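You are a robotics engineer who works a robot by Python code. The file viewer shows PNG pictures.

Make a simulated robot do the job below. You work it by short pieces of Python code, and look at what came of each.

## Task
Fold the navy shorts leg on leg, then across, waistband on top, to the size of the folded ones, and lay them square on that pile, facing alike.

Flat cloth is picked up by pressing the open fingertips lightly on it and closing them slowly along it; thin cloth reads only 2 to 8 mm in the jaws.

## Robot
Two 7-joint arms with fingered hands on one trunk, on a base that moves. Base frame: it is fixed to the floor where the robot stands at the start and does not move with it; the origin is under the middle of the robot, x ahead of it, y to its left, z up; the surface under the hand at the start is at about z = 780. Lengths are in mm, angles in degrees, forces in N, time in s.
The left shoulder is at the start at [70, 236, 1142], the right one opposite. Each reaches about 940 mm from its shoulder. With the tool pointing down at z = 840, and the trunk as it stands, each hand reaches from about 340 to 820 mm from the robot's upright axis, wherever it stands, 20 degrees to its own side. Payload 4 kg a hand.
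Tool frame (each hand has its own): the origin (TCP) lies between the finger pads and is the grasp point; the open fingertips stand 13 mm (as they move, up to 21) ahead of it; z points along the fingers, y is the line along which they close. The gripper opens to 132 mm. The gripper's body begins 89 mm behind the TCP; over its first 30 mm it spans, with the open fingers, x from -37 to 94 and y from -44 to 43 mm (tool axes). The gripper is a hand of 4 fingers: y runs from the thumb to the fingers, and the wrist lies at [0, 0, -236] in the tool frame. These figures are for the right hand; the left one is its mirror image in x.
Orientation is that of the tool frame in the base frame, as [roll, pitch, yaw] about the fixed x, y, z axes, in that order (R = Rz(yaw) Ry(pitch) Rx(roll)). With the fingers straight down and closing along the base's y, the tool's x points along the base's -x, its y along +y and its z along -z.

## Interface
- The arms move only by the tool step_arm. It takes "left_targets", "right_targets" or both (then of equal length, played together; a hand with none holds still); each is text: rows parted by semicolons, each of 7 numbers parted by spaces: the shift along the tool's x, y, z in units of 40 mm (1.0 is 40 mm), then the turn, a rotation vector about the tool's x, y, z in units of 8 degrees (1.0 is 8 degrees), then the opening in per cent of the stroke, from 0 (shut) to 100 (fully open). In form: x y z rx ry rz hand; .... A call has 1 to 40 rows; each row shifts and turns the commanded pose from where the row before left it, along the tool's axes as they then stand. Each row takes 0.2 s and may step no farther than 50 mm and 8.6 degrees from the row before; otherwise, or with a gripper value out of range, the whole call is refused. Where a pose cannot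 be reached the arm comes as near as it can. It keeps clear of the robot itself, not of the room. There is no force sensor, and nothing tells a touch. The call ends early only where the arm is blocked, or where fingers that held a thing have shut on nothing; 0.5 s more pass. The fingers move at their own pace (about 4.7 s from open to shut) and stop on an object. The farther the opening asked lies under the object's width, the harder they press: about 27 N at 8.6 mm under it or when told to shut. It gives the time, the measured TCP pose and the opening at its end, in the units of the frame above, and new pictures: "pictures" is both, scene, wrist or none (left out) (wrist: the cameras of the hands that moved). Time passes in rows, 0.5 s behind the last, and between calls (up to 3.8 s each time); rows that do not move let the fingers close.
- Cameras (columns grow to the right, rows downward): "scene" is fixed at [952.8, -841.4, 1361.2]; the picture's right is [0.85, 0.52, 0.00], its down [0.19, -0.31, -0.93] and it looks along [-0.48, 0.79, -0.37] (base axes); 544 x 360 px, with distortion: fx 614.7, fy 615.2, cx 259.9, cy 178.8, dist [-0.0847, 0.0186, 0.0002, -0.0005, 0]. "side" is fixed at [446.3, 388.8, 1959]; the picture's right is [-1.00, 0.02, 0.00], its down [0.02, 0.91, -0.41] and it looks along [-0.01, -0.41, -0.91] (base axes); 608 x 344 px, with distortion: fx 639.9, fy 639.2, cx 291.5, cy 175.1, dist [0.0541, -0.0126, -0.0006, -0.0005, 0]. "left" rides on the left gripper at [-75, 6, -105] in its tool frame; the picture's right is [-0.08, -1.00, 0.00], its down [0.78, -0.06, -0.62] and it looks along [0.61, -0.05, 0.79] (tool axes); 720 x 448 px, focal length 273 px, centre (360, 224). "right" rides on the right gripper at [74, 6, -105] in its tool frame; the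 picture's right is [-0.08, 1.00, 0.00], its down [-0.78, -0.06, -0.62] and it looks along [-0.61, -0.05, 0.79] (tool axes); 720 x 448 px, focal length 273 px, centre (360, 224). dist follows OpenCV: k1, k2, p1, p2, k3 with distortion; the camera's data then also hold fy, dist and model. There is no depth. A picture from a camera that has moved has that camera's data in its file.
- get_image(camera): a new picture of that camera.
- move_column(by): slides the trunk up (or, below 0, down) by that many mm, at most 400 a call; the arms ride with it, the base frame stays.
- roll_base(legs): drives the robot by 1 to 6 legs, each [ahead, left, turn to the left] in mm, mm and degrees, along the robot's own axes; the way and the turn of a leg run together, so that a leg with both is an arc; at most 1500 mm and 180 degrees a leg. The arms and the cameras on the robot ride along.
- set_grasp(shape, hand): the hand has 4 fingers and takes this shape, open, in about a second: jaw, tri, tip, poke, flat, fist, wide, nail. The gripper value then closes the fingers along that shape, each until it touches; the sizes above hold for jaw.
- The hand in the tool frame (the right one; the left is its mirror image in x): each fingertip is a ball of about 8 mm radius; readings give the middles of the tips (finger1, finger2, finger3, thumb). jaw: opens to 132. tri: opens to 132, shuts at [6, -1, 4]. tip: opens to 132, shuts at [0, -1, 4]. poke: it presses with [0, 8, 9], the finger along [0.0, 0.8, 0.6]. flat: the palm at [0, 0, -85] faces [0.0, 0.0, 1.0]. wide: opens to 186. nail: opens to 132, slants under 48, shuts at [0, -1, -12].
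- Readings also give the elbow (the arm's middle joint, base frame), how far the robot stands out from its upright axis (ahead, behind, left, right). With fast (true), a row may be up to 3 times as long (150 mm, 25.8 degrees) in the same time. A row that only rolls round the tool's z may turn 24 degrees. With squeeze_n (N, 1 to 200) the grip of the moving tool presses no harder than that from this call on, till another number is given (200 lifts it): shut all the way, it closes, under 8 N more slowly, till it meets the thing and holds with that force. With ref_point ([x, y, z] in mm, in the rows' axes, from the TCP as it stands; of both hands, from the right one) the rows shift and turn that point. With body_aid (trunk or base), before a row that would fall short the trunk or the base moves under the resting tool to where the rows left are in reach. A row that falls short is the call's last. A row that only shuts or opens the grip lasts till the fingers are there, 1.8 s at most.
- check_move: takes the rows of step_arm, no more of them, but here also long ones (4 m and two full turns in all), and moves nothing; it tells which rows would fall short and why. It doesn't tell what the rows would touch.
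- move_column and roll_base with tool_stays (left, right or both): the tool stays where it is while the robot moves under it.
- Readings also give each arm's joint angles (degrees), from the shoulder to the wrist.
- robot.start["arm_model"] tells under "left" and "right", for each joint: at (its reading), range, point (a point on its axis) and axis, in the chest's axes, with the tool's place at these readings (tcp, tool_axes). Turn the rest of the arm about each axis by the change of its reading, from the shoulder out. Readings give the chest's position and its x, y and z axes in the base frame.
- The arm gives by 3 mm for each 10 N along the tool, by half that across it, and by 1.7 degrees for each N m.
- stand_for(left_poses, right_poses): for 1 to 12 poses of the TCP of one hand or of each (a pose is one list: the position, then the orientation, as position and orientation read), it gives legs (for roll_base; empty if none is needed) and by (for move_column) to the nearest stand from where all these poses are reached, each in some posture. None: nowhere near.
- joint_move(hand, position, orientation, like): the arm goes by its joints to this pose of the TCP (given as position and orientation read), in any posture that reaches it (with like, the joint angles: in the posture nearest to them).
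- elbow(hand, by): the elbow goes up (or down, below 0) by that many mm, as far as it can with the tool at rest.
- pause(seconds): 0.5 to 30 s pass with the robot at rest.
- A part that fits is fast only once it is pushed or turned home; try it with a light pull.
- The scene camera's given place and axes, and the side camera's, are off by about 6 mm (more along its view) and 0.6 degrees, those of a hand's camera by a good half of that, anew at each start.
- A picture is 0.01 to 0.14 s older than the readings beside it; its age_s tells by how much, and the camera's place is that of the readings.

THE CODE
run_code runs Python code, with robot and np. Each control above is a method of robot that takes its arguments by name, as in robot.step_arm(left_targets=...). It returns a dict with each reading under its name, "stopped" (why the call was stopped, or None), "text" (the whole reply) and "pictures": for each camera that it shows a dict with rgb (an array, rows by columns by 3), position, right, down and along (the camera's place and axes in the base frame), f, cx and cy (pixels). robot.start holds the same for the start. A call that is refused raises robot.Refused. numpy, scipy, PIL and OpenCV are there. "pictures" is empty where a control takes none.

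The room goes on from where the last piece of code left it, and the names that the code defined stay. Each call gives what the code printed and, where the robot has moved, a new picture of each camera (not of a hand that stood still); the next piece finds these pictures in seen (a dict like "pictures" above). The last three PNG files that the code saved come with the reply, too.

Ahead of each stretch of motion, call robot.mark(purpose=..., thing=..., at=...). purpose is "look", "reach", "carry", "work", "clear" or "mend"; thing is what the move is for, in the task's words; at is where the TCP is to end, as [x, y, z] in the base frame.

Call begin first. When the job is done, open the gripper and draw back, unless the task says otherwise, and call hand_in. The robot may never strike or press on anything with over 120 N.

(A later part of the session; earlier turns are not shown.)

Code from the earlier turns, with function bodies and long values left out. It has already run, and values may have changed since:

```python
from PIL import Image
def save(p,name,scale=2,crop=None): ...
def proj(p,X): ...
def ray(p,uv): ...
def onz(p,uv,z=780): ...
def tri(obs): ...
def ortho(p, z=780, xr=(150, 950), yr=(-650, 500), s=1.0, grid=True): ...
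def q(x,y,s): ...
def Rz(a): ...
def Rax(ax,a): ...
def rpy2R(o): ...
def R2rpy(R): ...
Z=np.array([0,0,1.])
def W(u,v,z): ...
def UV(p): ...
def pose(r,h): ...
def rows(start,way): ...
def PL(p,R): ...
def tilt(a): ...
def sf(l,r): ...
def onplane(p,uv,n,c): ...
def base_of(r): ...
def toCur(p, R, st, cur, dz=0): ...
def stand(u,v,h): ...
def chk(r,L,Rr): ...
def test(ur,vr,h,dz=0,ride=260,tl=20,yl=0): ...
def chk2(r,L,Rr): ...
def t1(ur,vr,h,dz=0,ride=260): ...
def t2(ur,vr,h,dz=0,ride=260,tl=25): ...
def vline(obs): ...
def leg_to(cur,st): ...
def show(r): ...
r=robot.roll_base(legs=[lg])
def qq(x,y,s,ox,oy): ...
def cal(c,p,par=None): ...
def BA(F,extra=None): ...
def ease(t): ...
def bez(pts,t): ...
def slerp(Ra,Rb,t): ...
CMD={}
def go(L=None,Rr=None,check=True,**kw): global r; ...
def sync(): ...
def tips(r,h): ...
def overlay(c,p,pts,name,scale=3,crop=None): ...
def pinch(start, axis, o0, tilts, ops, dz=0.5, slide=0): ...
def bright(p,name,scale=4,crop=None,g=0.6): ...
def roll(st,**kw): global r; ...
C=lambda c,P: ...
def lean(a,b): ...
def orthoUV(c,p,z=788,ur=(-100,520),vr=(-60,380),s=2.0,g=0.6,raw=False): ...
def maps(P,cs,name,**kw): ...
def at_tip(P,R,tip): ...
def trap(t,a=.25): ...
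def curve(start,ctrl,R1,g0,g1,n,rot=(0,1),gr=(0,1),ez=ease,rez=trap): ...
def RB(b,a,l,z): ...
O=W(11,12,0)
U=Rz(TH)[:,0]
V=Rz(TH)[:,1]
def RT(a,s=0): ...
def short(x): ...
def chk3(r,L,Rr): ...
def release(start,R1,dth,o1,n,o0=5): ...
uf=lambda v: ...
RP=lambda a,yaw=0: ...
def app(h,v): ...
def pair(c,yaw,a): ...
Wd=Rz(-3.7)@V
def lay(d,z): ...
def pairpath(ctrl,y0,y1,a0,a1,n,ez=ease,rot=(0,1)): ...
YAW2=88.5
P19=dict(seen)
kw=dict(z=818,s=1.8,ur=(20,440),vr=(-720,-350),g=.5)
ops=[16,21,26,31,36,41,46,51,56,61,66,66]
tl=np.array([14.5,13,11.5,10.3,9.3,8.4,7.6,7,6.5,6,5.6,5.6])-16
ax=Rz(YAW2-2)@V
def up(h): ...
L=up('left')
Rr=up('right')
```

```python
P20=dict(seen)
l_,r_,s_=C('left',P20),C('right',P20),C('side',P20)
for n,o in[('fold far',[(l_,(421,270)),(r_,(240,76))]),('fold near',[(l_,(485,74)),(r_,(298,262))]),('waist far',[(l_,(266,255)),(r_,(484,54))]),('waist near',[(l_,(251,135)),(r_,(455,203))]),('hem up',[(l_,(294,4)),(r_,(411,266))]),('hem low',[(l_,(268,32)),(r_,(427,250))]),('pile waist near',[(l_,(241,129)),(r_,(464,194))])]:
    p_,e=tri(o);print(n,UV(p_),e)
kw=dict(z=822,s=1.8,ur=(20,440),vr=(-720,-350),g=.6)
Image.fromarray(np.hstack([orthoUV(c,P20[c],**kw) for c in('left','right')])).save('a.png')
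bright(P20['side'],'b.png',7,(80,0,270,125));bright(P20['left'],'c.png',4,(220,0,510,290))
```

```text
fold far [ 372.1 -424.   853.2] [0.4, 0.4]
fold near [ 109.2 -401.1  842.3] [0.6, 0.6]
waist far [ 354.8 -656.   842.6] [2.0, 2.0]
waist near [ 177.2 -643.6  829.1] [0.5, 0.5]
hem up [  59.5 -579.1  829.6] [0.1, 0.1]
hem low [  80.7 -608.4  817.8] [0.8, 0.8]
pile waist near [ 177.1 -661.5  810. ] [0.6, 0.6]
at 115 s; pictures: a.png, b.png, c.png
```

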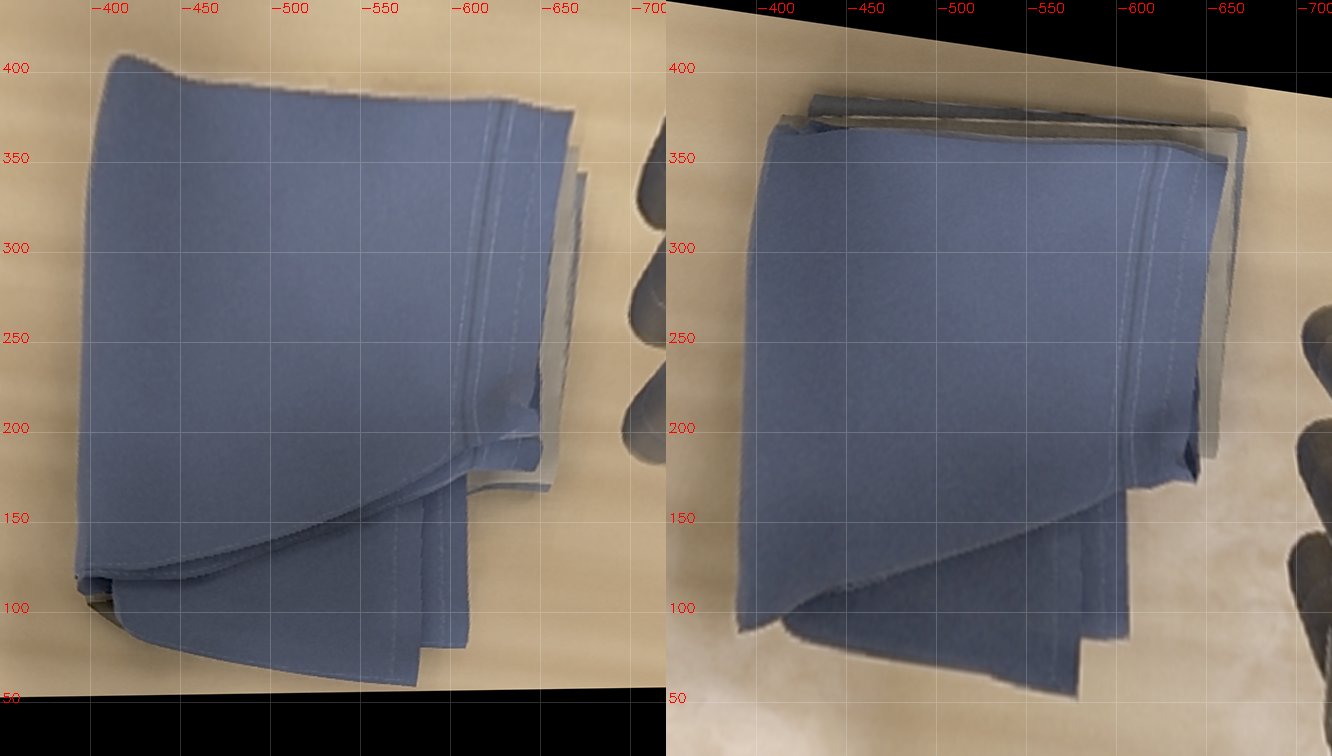

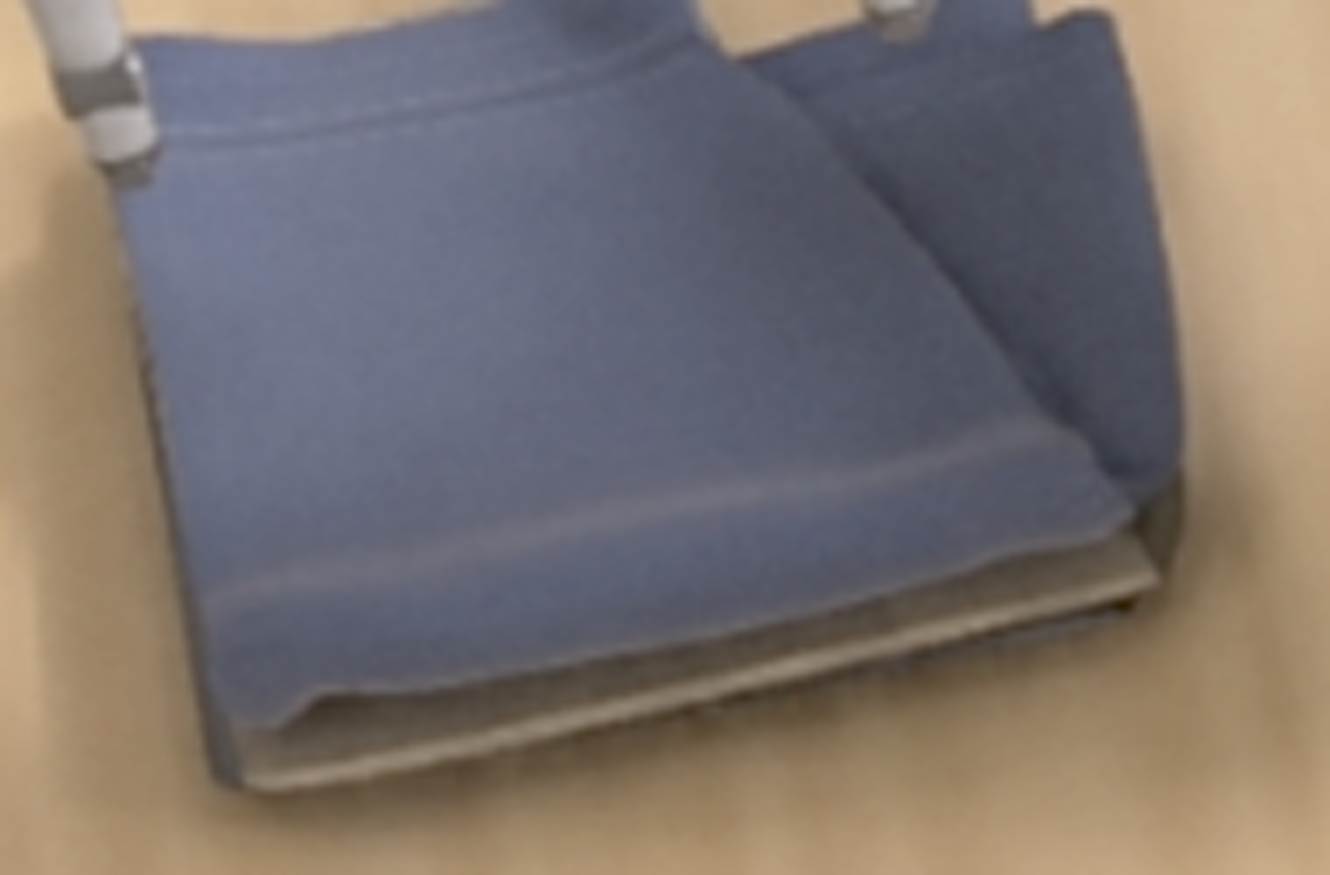

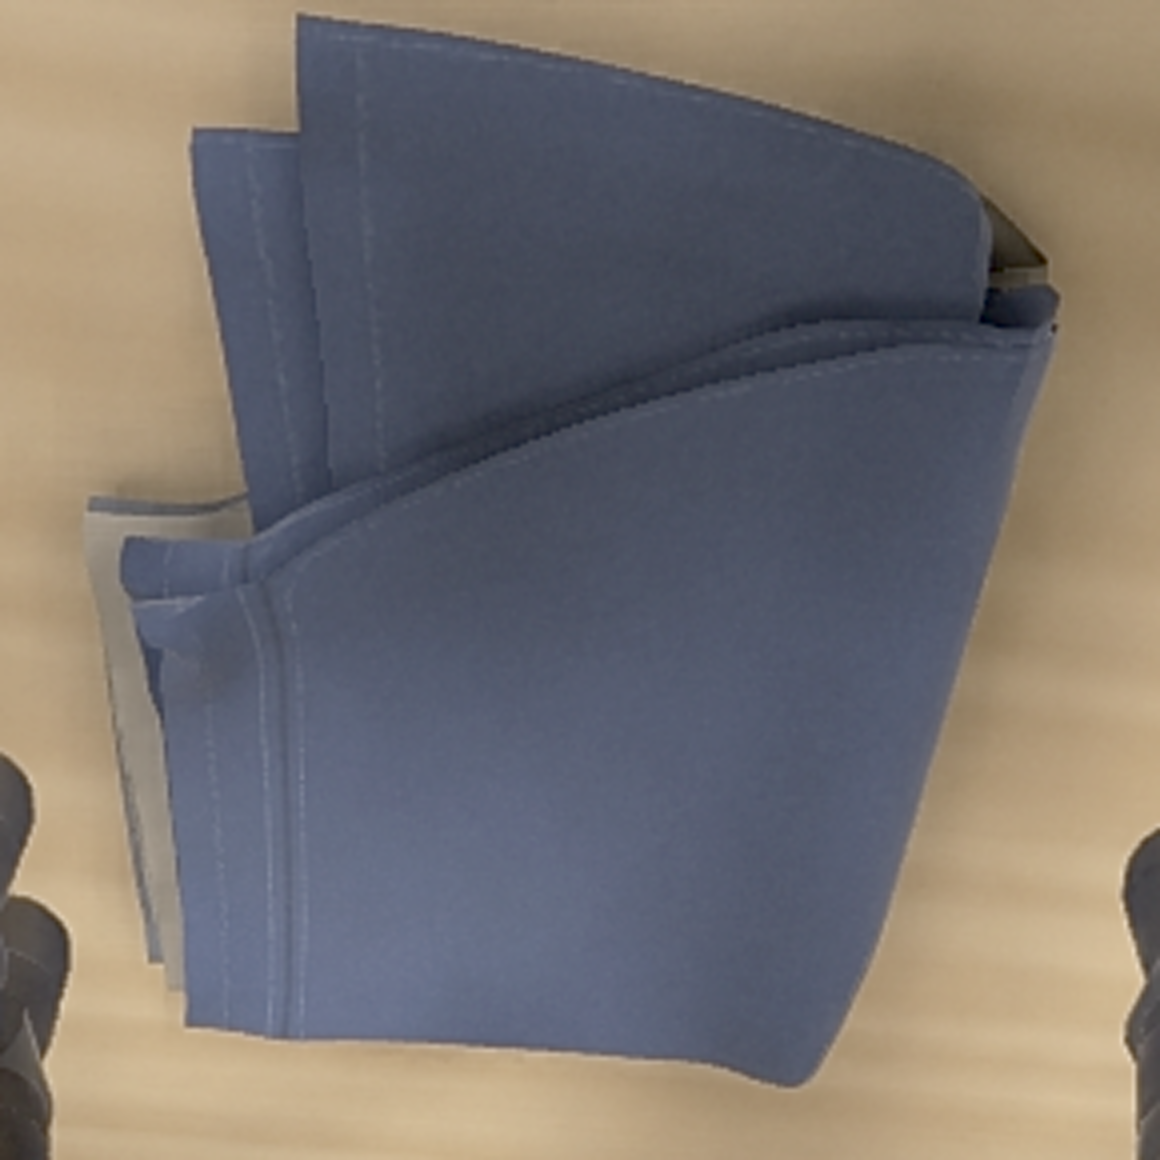

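```python
Rt=RP(-12,86.3);fo=[0,74,5]
Pt=W(265,-634,0)
e=lambda z,d=0:at_tip(Pt+Z*z-Wd*d,Rt,fo)
Rr=curve(CMD['right'],[e(960),e(870),e(828)],Rt,100,100,12,rot=(0,.7))
robot.mark(purpose='mend',thing='navy shorts, draw the waistband level with the pile',at=[*map(float,e(828,25).round())])
go(None,Rr)
print([UV(t) for t in tips(r,'right')])
```

```text
t 118.2 stopped None base [218.9, -530.6, 21.7] [-253.  -480.4] chest z 1142.2
left [602.2, -443.6, 1034.2] [ 138.2 -518.2 1034.2] [179.9, 0.2, 14.8] open 131.5 
   tips [[-22.8, 73.8, 5.1], [0.4, 73.9, 5.8], [22.5, 73.7, 5.4], [0.6, -76.4, 2.9]] 
   q [135.7, 4.0, -100.9, 106.1, -68.2, 41.5, 99.1]
right [739.5, -443.0, 848.7] [ 268.8 -560.7  848.7] [-168.0, 0.1, 14.8] open 131.9 
   tips [[22.5, 74.6, 4.6], [0.9, 74.5, 5.1], [-23.4, 73.9, 5.2], [-0.2, -75.7, 3.6]] 
   q [116.2, 31.8, -123.9, 108.7, -52.4, 16.5, -96.3]
left err [-1.   1.7  0.3] [-0.1  0.2  0. ]
right err [-1.4  1.7  0.4] [-0.   0.1  0.2]
[array([ 286.8, -634. ,  828.7]), array([ 265.3, -632.5,  828.2]), array([ 241. , -630.4,  828.3]), array([ 273.2, -486.1,  860.9])]
at 118 s; pictures: scene, right, side
```

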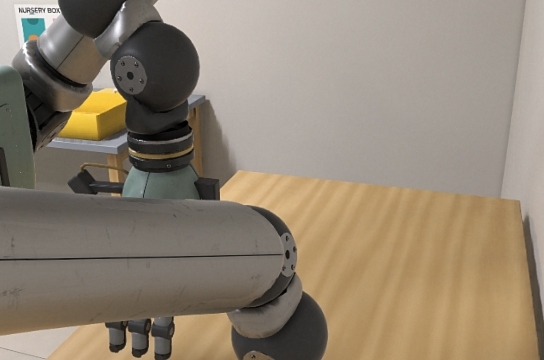

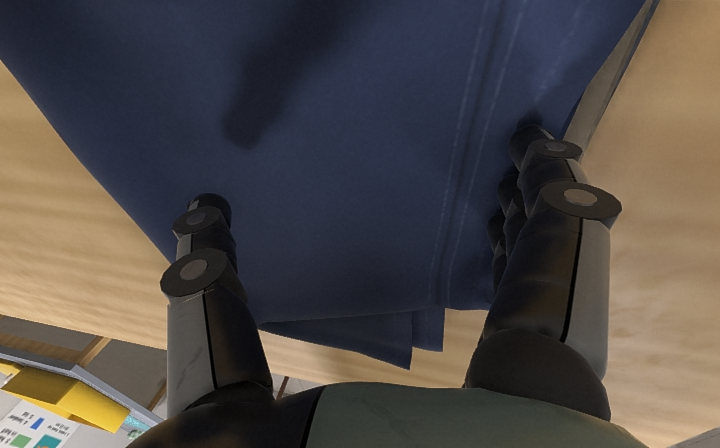

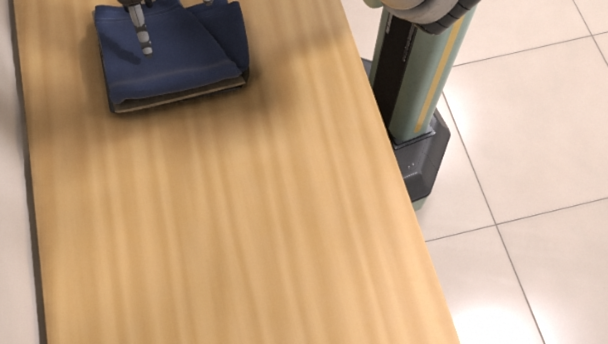

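```python
Rr=curve(CMD['right'],[e(825.5)],Rt,100,100,2)
Rr+=curve(Rr[-1][:2],[e(825.5,27)],Rt,100,100,8)
go(None,Rr,pictures='both')
print([UV(t) for t in tips(r,'right')])
gl=robot.get_image(camera='left');gl=gl['pictures']['left'] if 'pictures' in gl else gl
bright(gl,'a.png',3.5,(170,0,520,300))
```

```text
t 120.6 stopped None base [218.9, -530.6, 21.7] [-253.  -480.4] chest z 1142.2
left [602.4, -443.7, 1034.1] [ 138.4 -518.4 1034.1] [179.9, 0.2, 14.8] open 131.5 
   tips [[-22.8, 73.8, 5.1], [0.4, 73.9, 5.8], [22.5, 73.7, 5.4], [0.6, -76.4, 2.9]] 
   q [135.7, 4.1, -100.9, 106.1, -68.2, 41.5, 99.0]
right [746.6, -469.3, 845.3] [ 267.3 -587.9  845.3] [-167.9, 0.1, 14.8] open 131.9 
   tips [[22.5, 74.6, 4.6], [0.9, 74.5, 5.1], [-23.6, 73.1, 4.8], [-0.2, -75.7, 3.6]] 
   q [116.9, 35.7, -125.4, 110.2, -52.7, 16.1, -99.2]
left err [-0.8  1.6  0.2] [-0.1  0.2  0. ]
right err [-1.1  1.5 -0.5] [0.1 0.1 0.2]
[array([ 285.3, -661.2,  825.1]), array([ 263.7, -659.6,  824.7]), array([ 239.4, -656.8,  825.3]), array([ 271.7, -513.3,  857.6])]
at 121 s; pictures: scene, right, side, a.png
```

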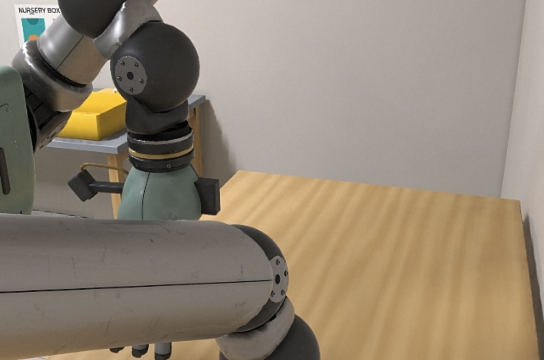

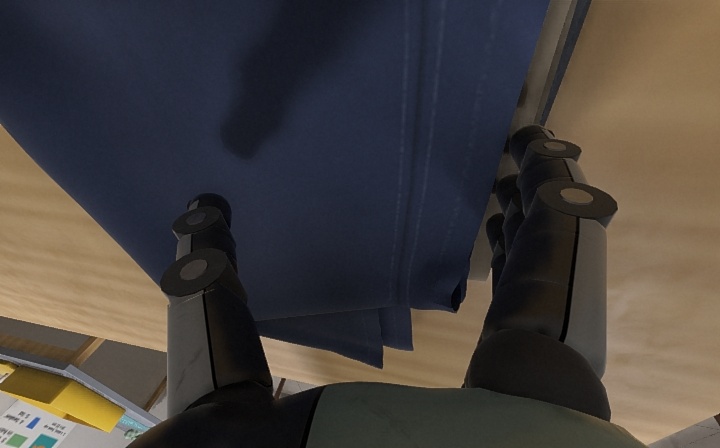

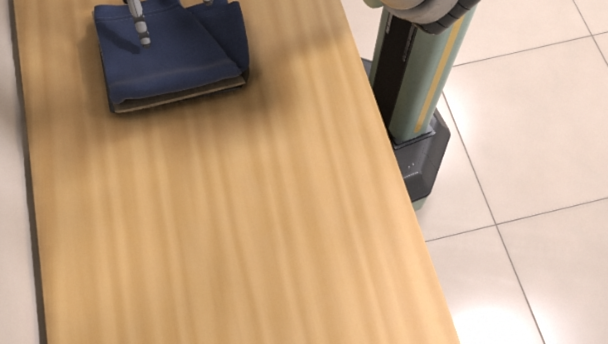

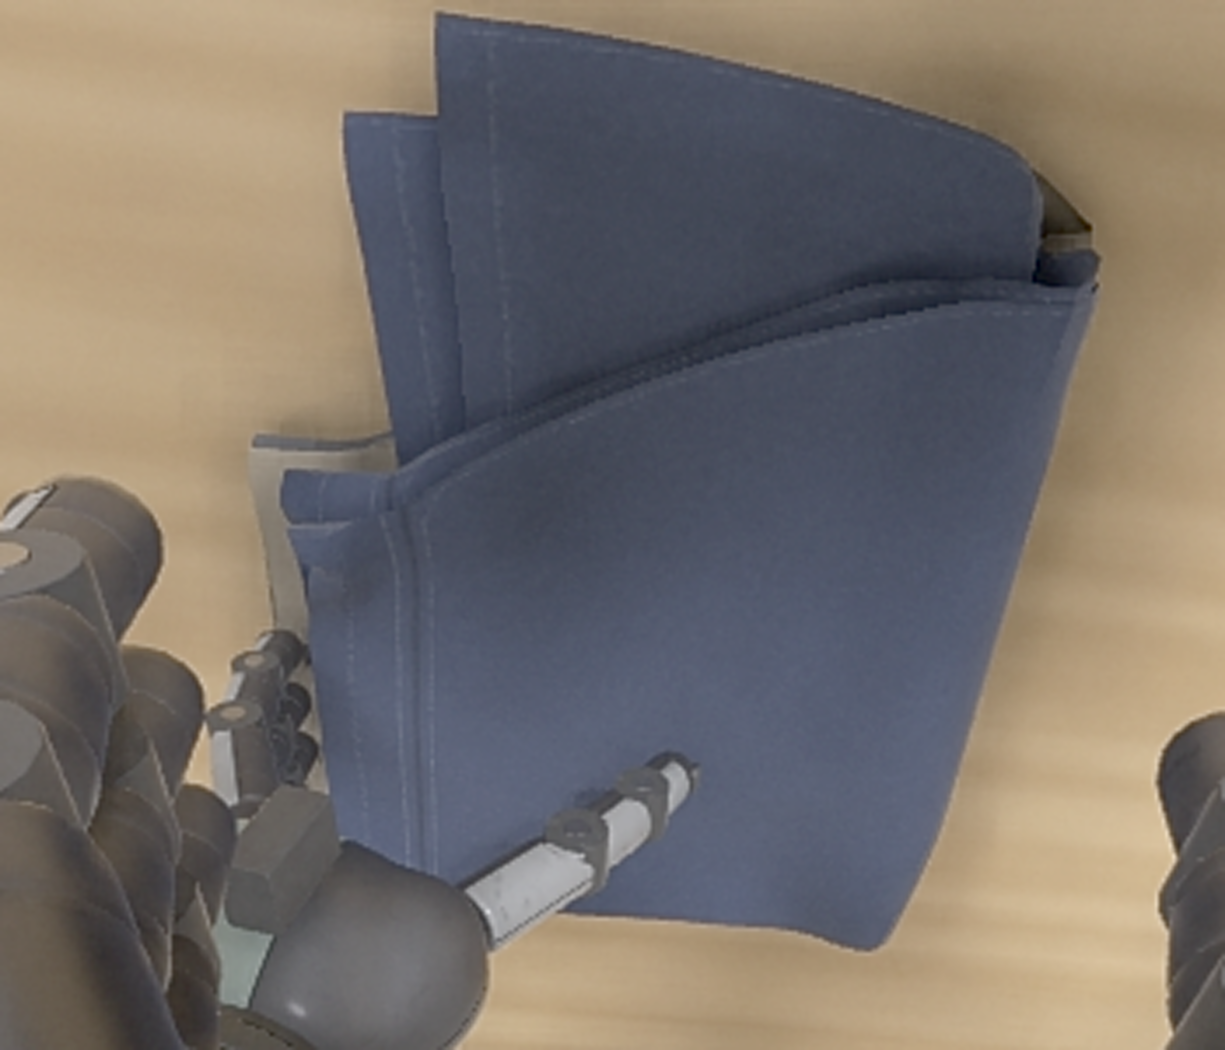

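```python
Rr=curve(CMD['right'],[e(846,27),e(852,-4),e(840,-4),e(820.5,-4)],Rt,100,100,8)
go(None,Rr)
print([UV(t) for t in tips(r,'right')])
```

```text
t 122.7 stopped None base [218.9, -530.6, 21.7] [-253.  -480.4] chest z 1142.9
left [601.7, -443.3, 1034.1] [ 137.9 -517.8 1034.1] [179.9, 0.1, 14.8] open 131.5 
   tips [[-22.8, 73.8, 5.1], [0.4, 73.9, 5.8], [22.5, 73.7, 5.4], [0.6, -76.4, 2.9]] 
   q [135.6, 4.0, -101.0, 106.0, -68.1, 41.4, 99.0]
right [738.7, -439.0, 845.7] [ 269.3 -556.7  845.7] [-169.0, 0.0, 14.7] open 131.9 
   tips [[23.3, 75.0, 5.5], [0.5, 75.1, 4.9], [-23.0, 75.1, 4.6], [-0.2, -75.7, 3.6]] 
   q [115.9, 30.1, -124.2, 107.9, -52.6, 16.2, -95.5]
left err [-1.5  2.   0.2] [-0.1  0.1  0. ]
right err [-1.2  1.8  4.9] [-1.  -0.3  0.1]
[array([ 288. , -630.6,  826. ]), array([ 265.2, -629.4,  826.6]), array([ 241.7, -627.9,  826.9]), array([ 273.8, -481.8,  856.6])]
at 123 s; pictures: scene, right, side
```

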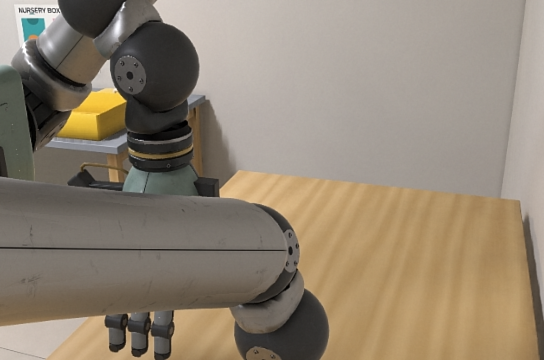

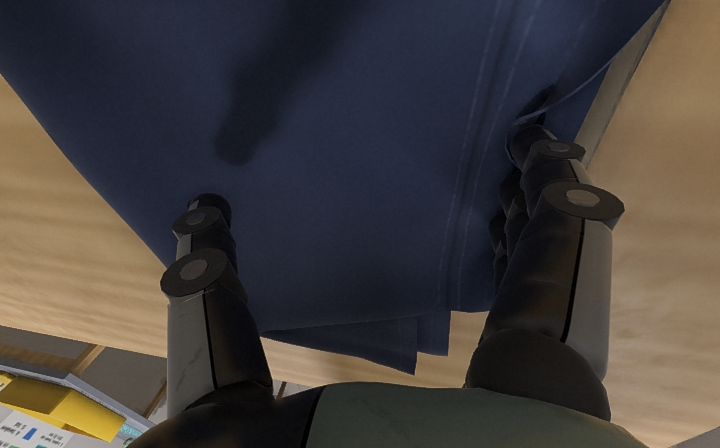

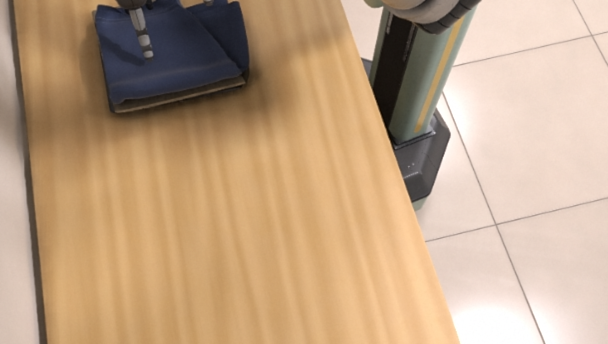

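```python
P21=dict(seen)
gl=robot.get_image(camera='left');gl=gl['pictures']['left'] if 'pictures' in gl else gl
bright(gl,'a.png',6,(200,100,400,290));bright(P21['right'],'b.png',4,(420,0,700,330),g=.5);bright(P21['side'],'c.png',7,(80,0,270,125))
```

```text
at 123 s; pictures: a.png, b.png, c.png
```

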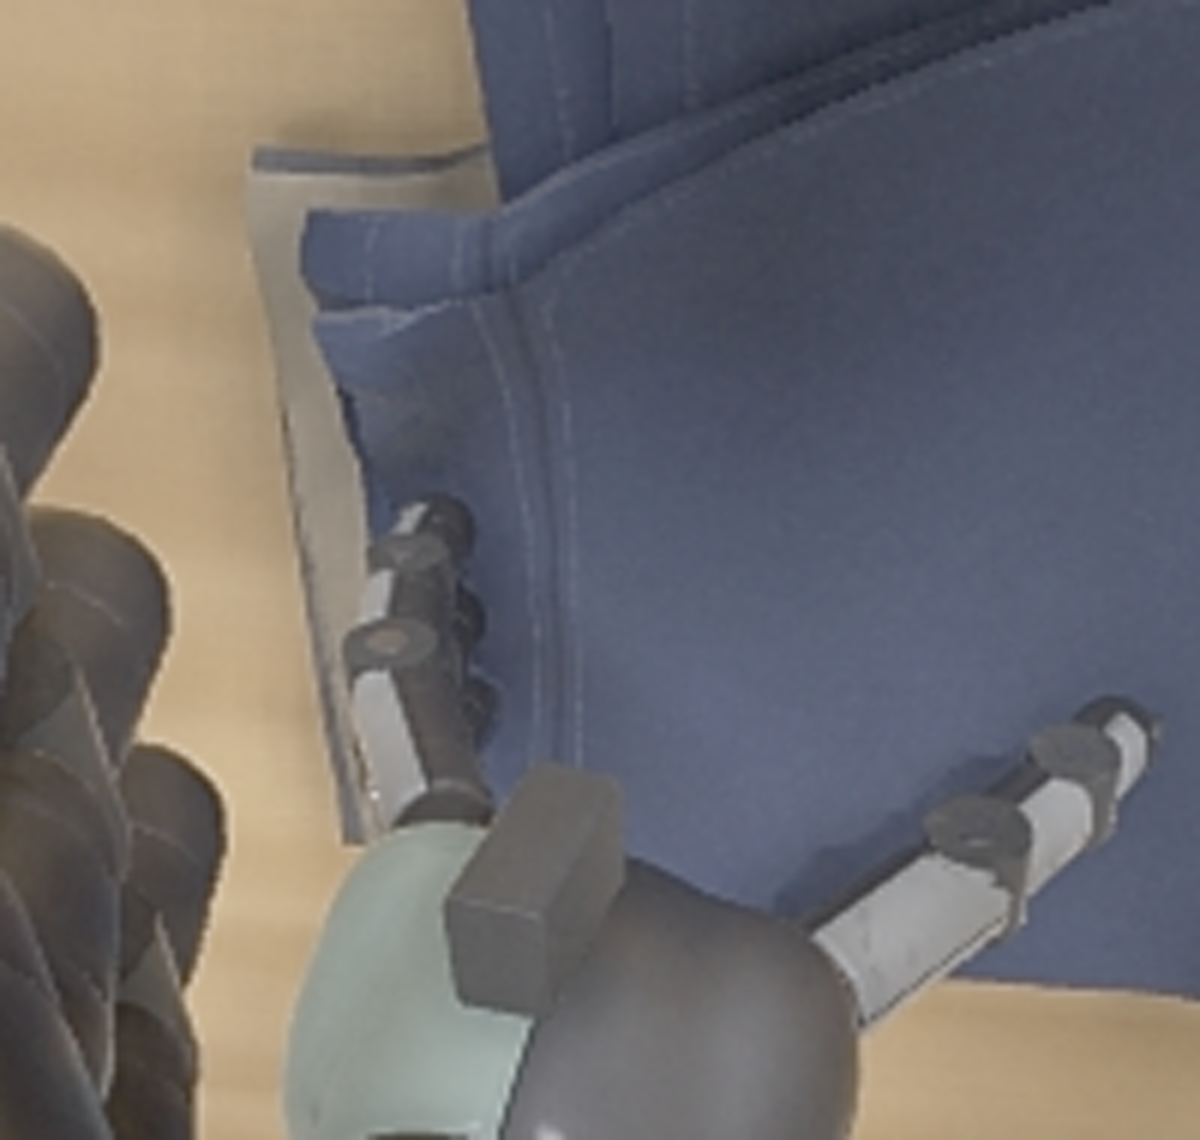

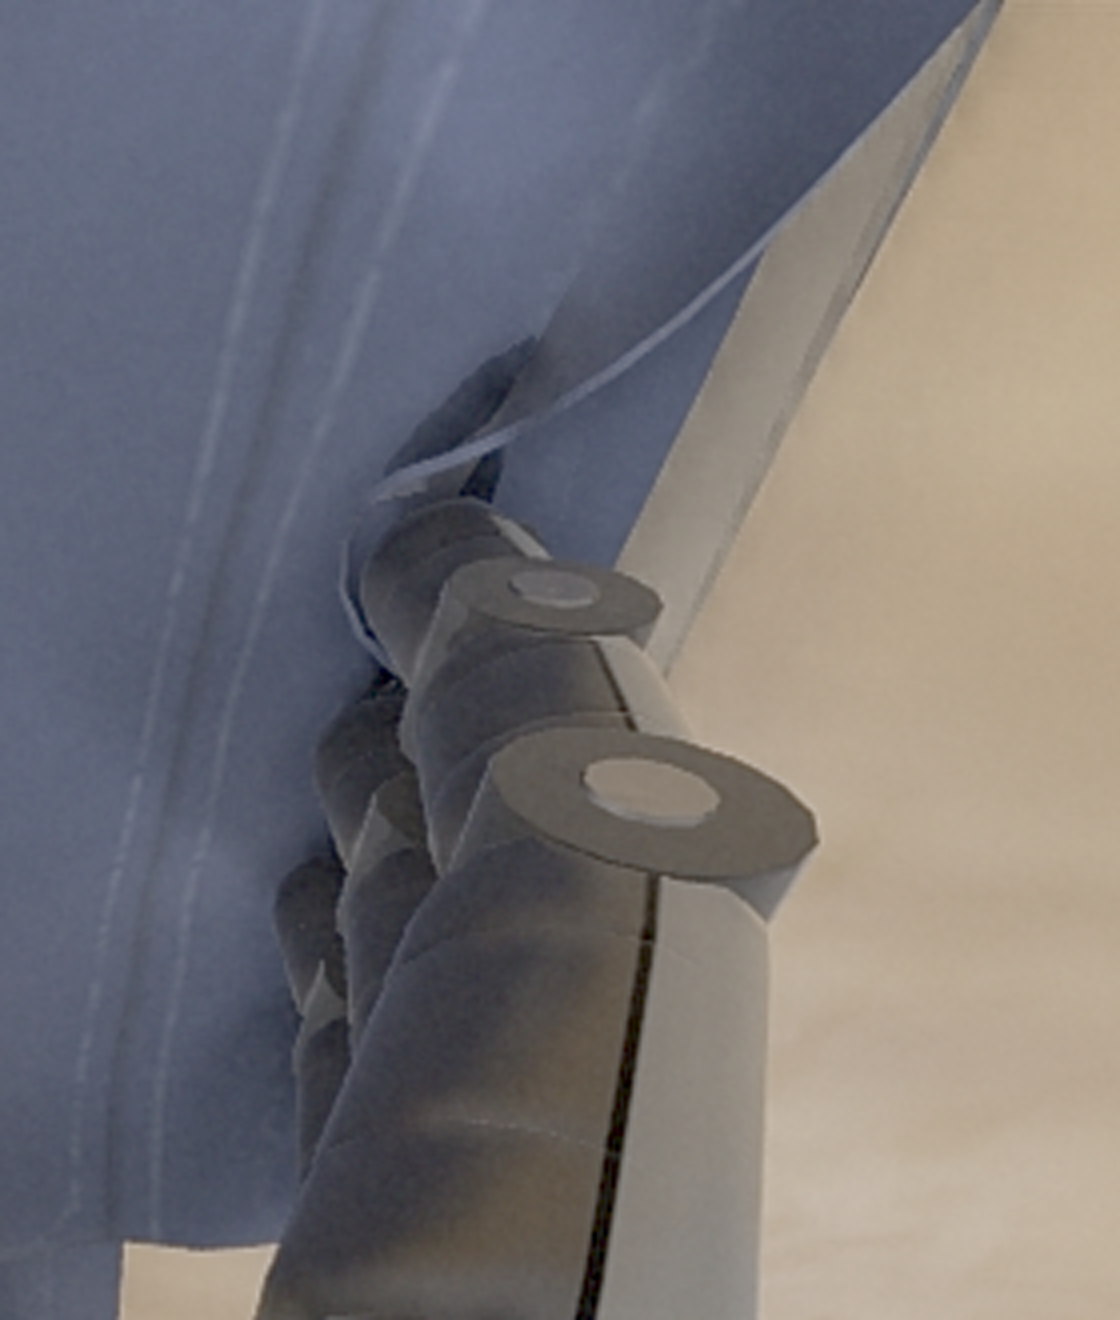

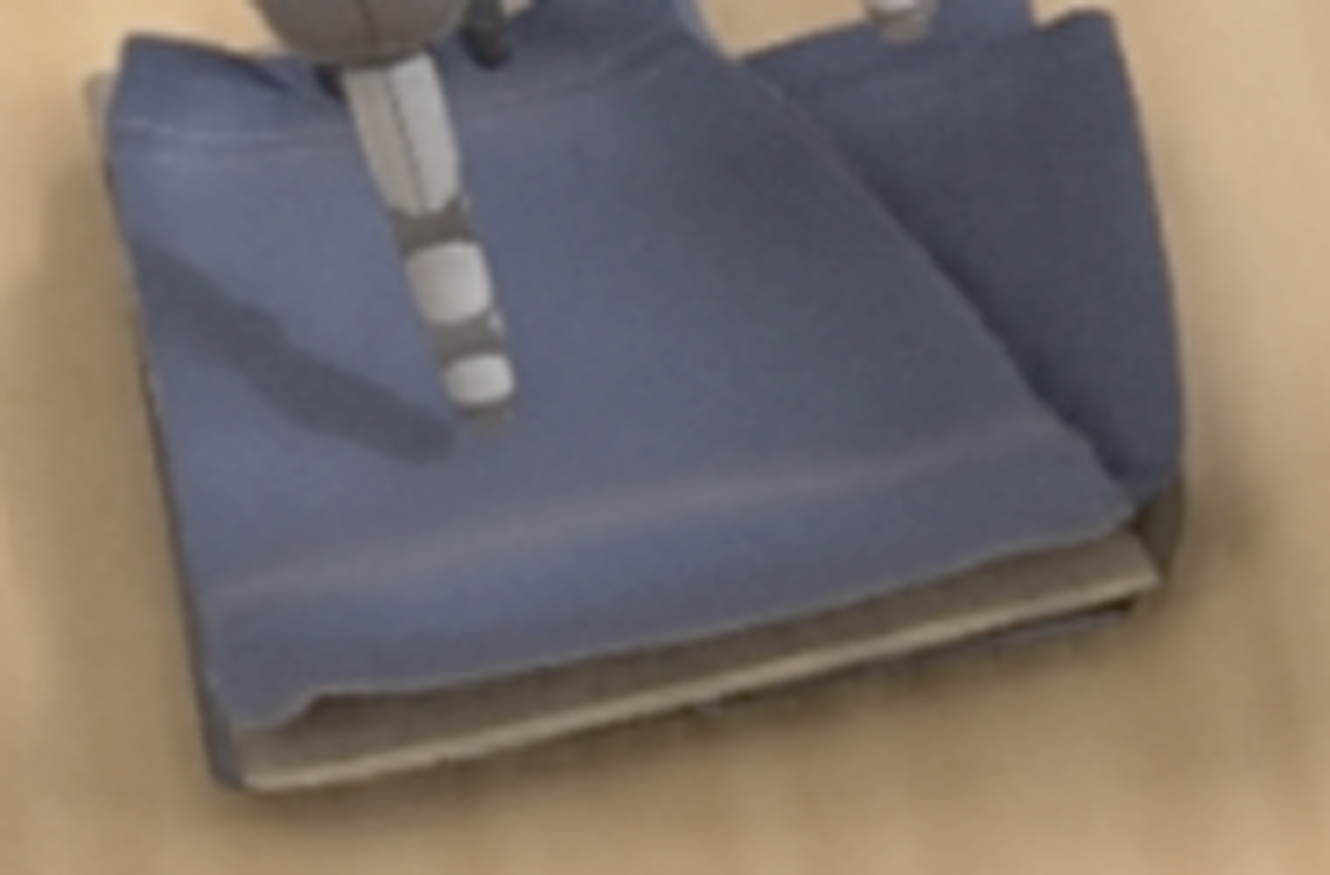

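```python
Rr=curve(CMD['right'],[e(821.5,10)],Rt,100,100,5)
go(None,Rr,pictures='both')
print([UV(t) for t in tips(r,'right')])
gl=robot.get_image(camera='left');gl=gl['pictures']['left'] if 'pictures' in gl else gl
bright(gl,'a.png',3.5,(170,0,520,300));bright(r['pictures']['right'],'b.png',4,(420,0,700,330),g=.5)
```

```text
t 125.1 stopped None base [218.9, -530.6, 21.7] [-253.  -480.4] chest z 1142.7
left [601.8, -443.0, 1034.2] [ 138.  -517.5 1034.2] [179.9, 0.2, 14.8] open 131.5 
   tips [[-22.8, 73.8, 5.1], [0.4, 73.9, 5.8], [22.5, 73.7, 5.4], [0.6, -76.4, 2.9]] 
   q [135.6, 4.0, -101.0, 106.0, -68.1, 41.4, 99.0]
right [742.4, -451.2, 845.3] [ 269.  -569.4  845.3] [-168.8, 0.0, 14.5] open 131.9 
   tips [[23.5, 73.2, 5.8], [0.5, 75.1, 4.9], [-22.8, 72.5, 5.8], [-0.2, -75.7, 3.6]] 
   q [116.3, 32.2, -124.8, 108.8, -52.7, 16.1, -96.7]
left err [-1.4  2.3  0.3] [-0.1  0.2  0. ]
right err [-1.   3.2  3.5] [-0.8 -0.2 -0.1]
[array([ 287.7, -641.5,  825.4]), array([ 264.6, -642. ,  825.9]), array([ 241.6, -637.8,  825.5]), array([ 273.7, -494.6,  856.5])]
at 125 s; pictures: scene, right, side, a.png, b.png
```

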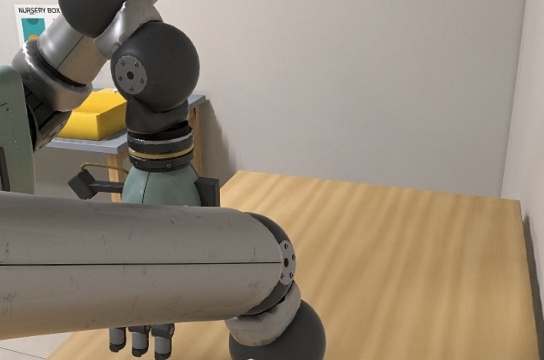

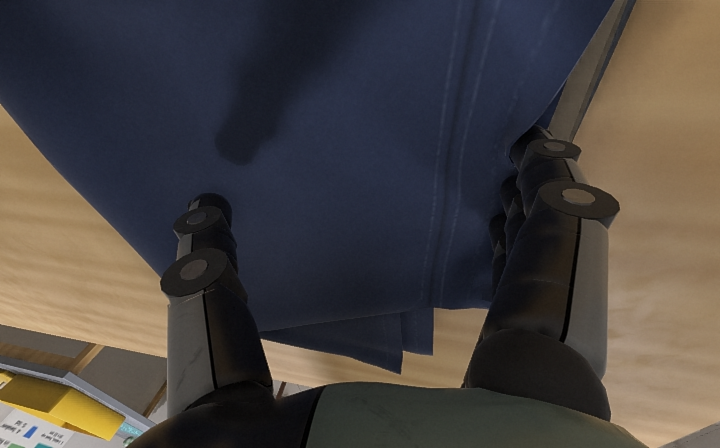

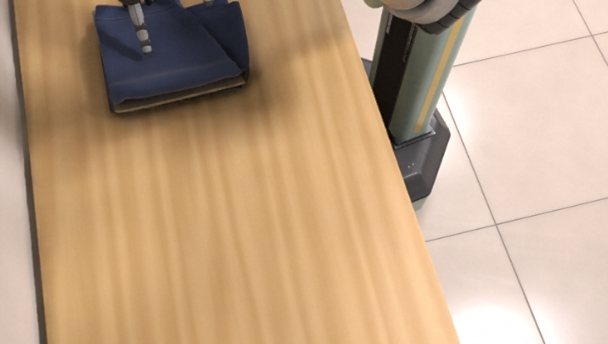

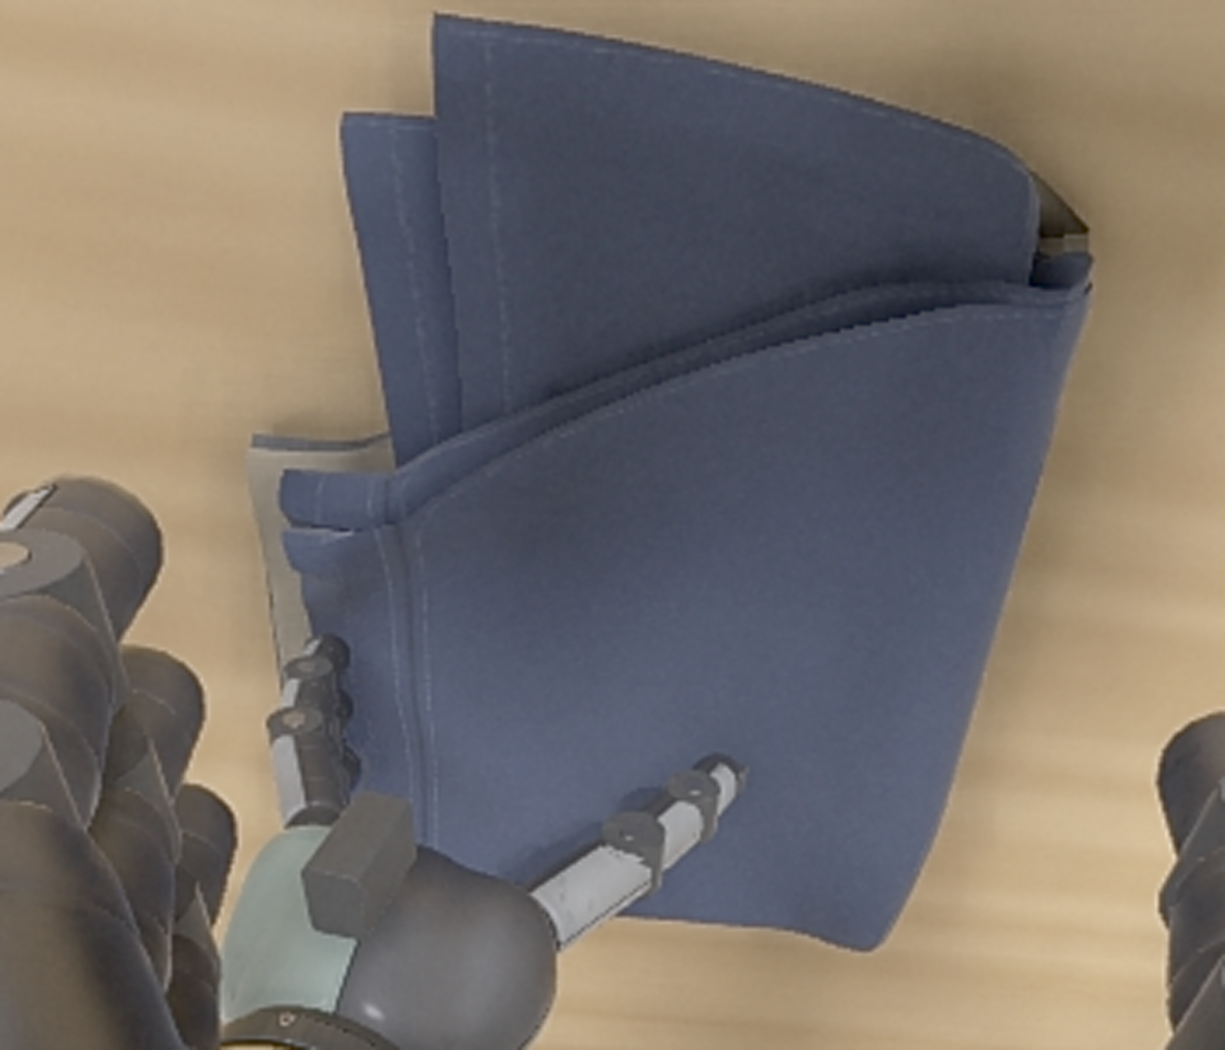

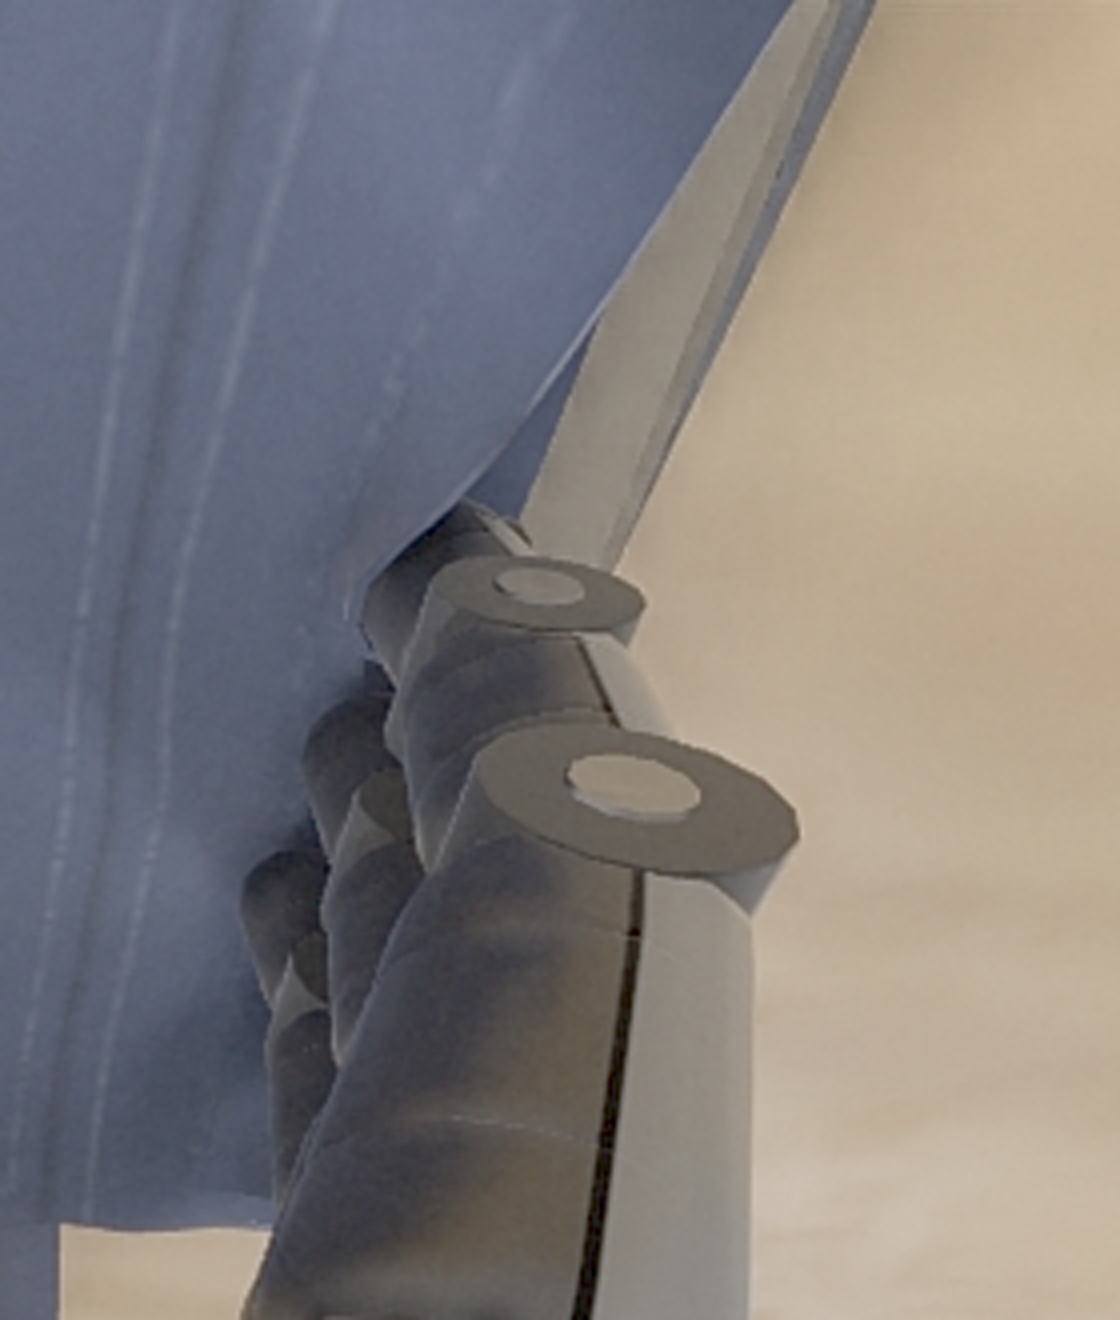

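```python
Cd=Rz(-3.7)@U
def PD(c,d,z): return O+Cd*c+Wd*d+Z*z
o1=31;fo1=lambda o:[0,8+o/2,5]
c_=0.998*256+0.0645*640
F0=CMD['right'][0]+CMD['right'][1]@np.array(fo)
Rr=[];n=22
for i in range(1,n+1):
    t=i/n;o=132+(o1-132)*min(1,t/0.85);a=-12+(12-1.5)*ease(t);R_=RP(a,86.3)
    Fp=bez([F0,PD(c_+6,-655,835),PD(c_,-655,885),PD(c_,-652,875),PD(c_,-652,820.5)],t if t<.5 else .5+.5*(1-(1-(t-.5)*2)**1.6))
    Rr.append((at_tip(Fp,R_,fo1(o)),R_,o/1.32))
print([ (UV(p+R_@np.array([0,-9.5-g*.66,3.3]))[2],UV(p+R_@np.array([0,8+g*.66,5]))[2]) for p,R_,g in Rr])
robot.mark(purpose='mend',thing='navy shorts, pinch the waistband to draw it level with the pile',at=[*map(float,Rr[-1][0].round())])
go(None,Rr)
print([UV(t) for t in tips(r,'right')])
bright(r['pictures']['right'] if r['pictures'] else robot.get_image(camera='right')['pictures']['right'],'b.png',4,(220,40,520,330),g=.5)
```

```text
[(np.float64(855.8), np.float64(824.4)), (np.float64(857.9), np.float64(827.9)), (np.float64(860.2), np.float64(832.0)), (np.float64(862.6), np.float64(836.4)), (np.float64(865.1), np.float64(840.9)), (np.float64(867.5), np.float64(845.3)), (np.float64(869.7), np.float64(849.6)), (np.float64(871.5), np.float64(853.5)), (np.float64(873.0), np.float64(857.0)), (np.float64(873.9), np.float64(859.8)), (np.float64(874.3), np.float64(862.0)), (np.float64(874.4), np.float64(863.8)), (np.float64(872.5), np.float64(863.4)), (np.float64(868.8), np.float64(861.1)), (np.float64(863.7), np.float64(857.2)), (np.float64(857.4), np.float64(852.0)), (np.float64(850.5), np.float64(845.9)), (np.float64(843.3), np.float64(839.4)), (np.float64(836.5), np.float64(833.1)), (np.float64(830.5), np.float64(827.3)), (np.float64(825.8), np.float64(822.8)), (np.float64(823.5), np.float64(820.5))]
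t 130.4 stopped None base [218.9, -530.6, 21.7] [-253.  -480.4] chest z 1141.8
left [601.3, -443.3, 1034.1] [ 137.5 -517.6 1034.1] [179.9, 0.1, 14.8] open 131.5 
   tips [[-22.8, 73.8, 5.1], [0.4, 73.9, 5.8], [22.5, 73.7, 5.4], [0.6, -76.4, 2.9]] 
   q [135.7, 4.0, -101.0, 106.0, -68.2, 41.5, 98.9]
right [752.2, -524.9, 831.2] [ 255.1 -642.5  831.2] [-177.7, -0.2, 14.7] open 31.9 
   tips [[22.6, 22.3, 5.7], [-0.2, 23.1, 5.3], [-23.1, 22.6, 5.2], [-0.4, -26.6, 3.4]] 
   q [114.8, 37.0, -123.6, 111.2, -64.0, 12.1, -101.8]
left err [-1.9  2.   0.2] [-0.1  0.1  0. ]
right err [-1.7  3.6  5.1] [0.8 0.  0.1]
[array([ 276.3, -665.9,  824.7]), array([ 253.5, -665.3,  825. ]), array([ 230.7, -663.4,  825. ]), array([ 256.4, -615.8,  828.9])]
at 131 s; pictures: scene, right, side, b.png
```

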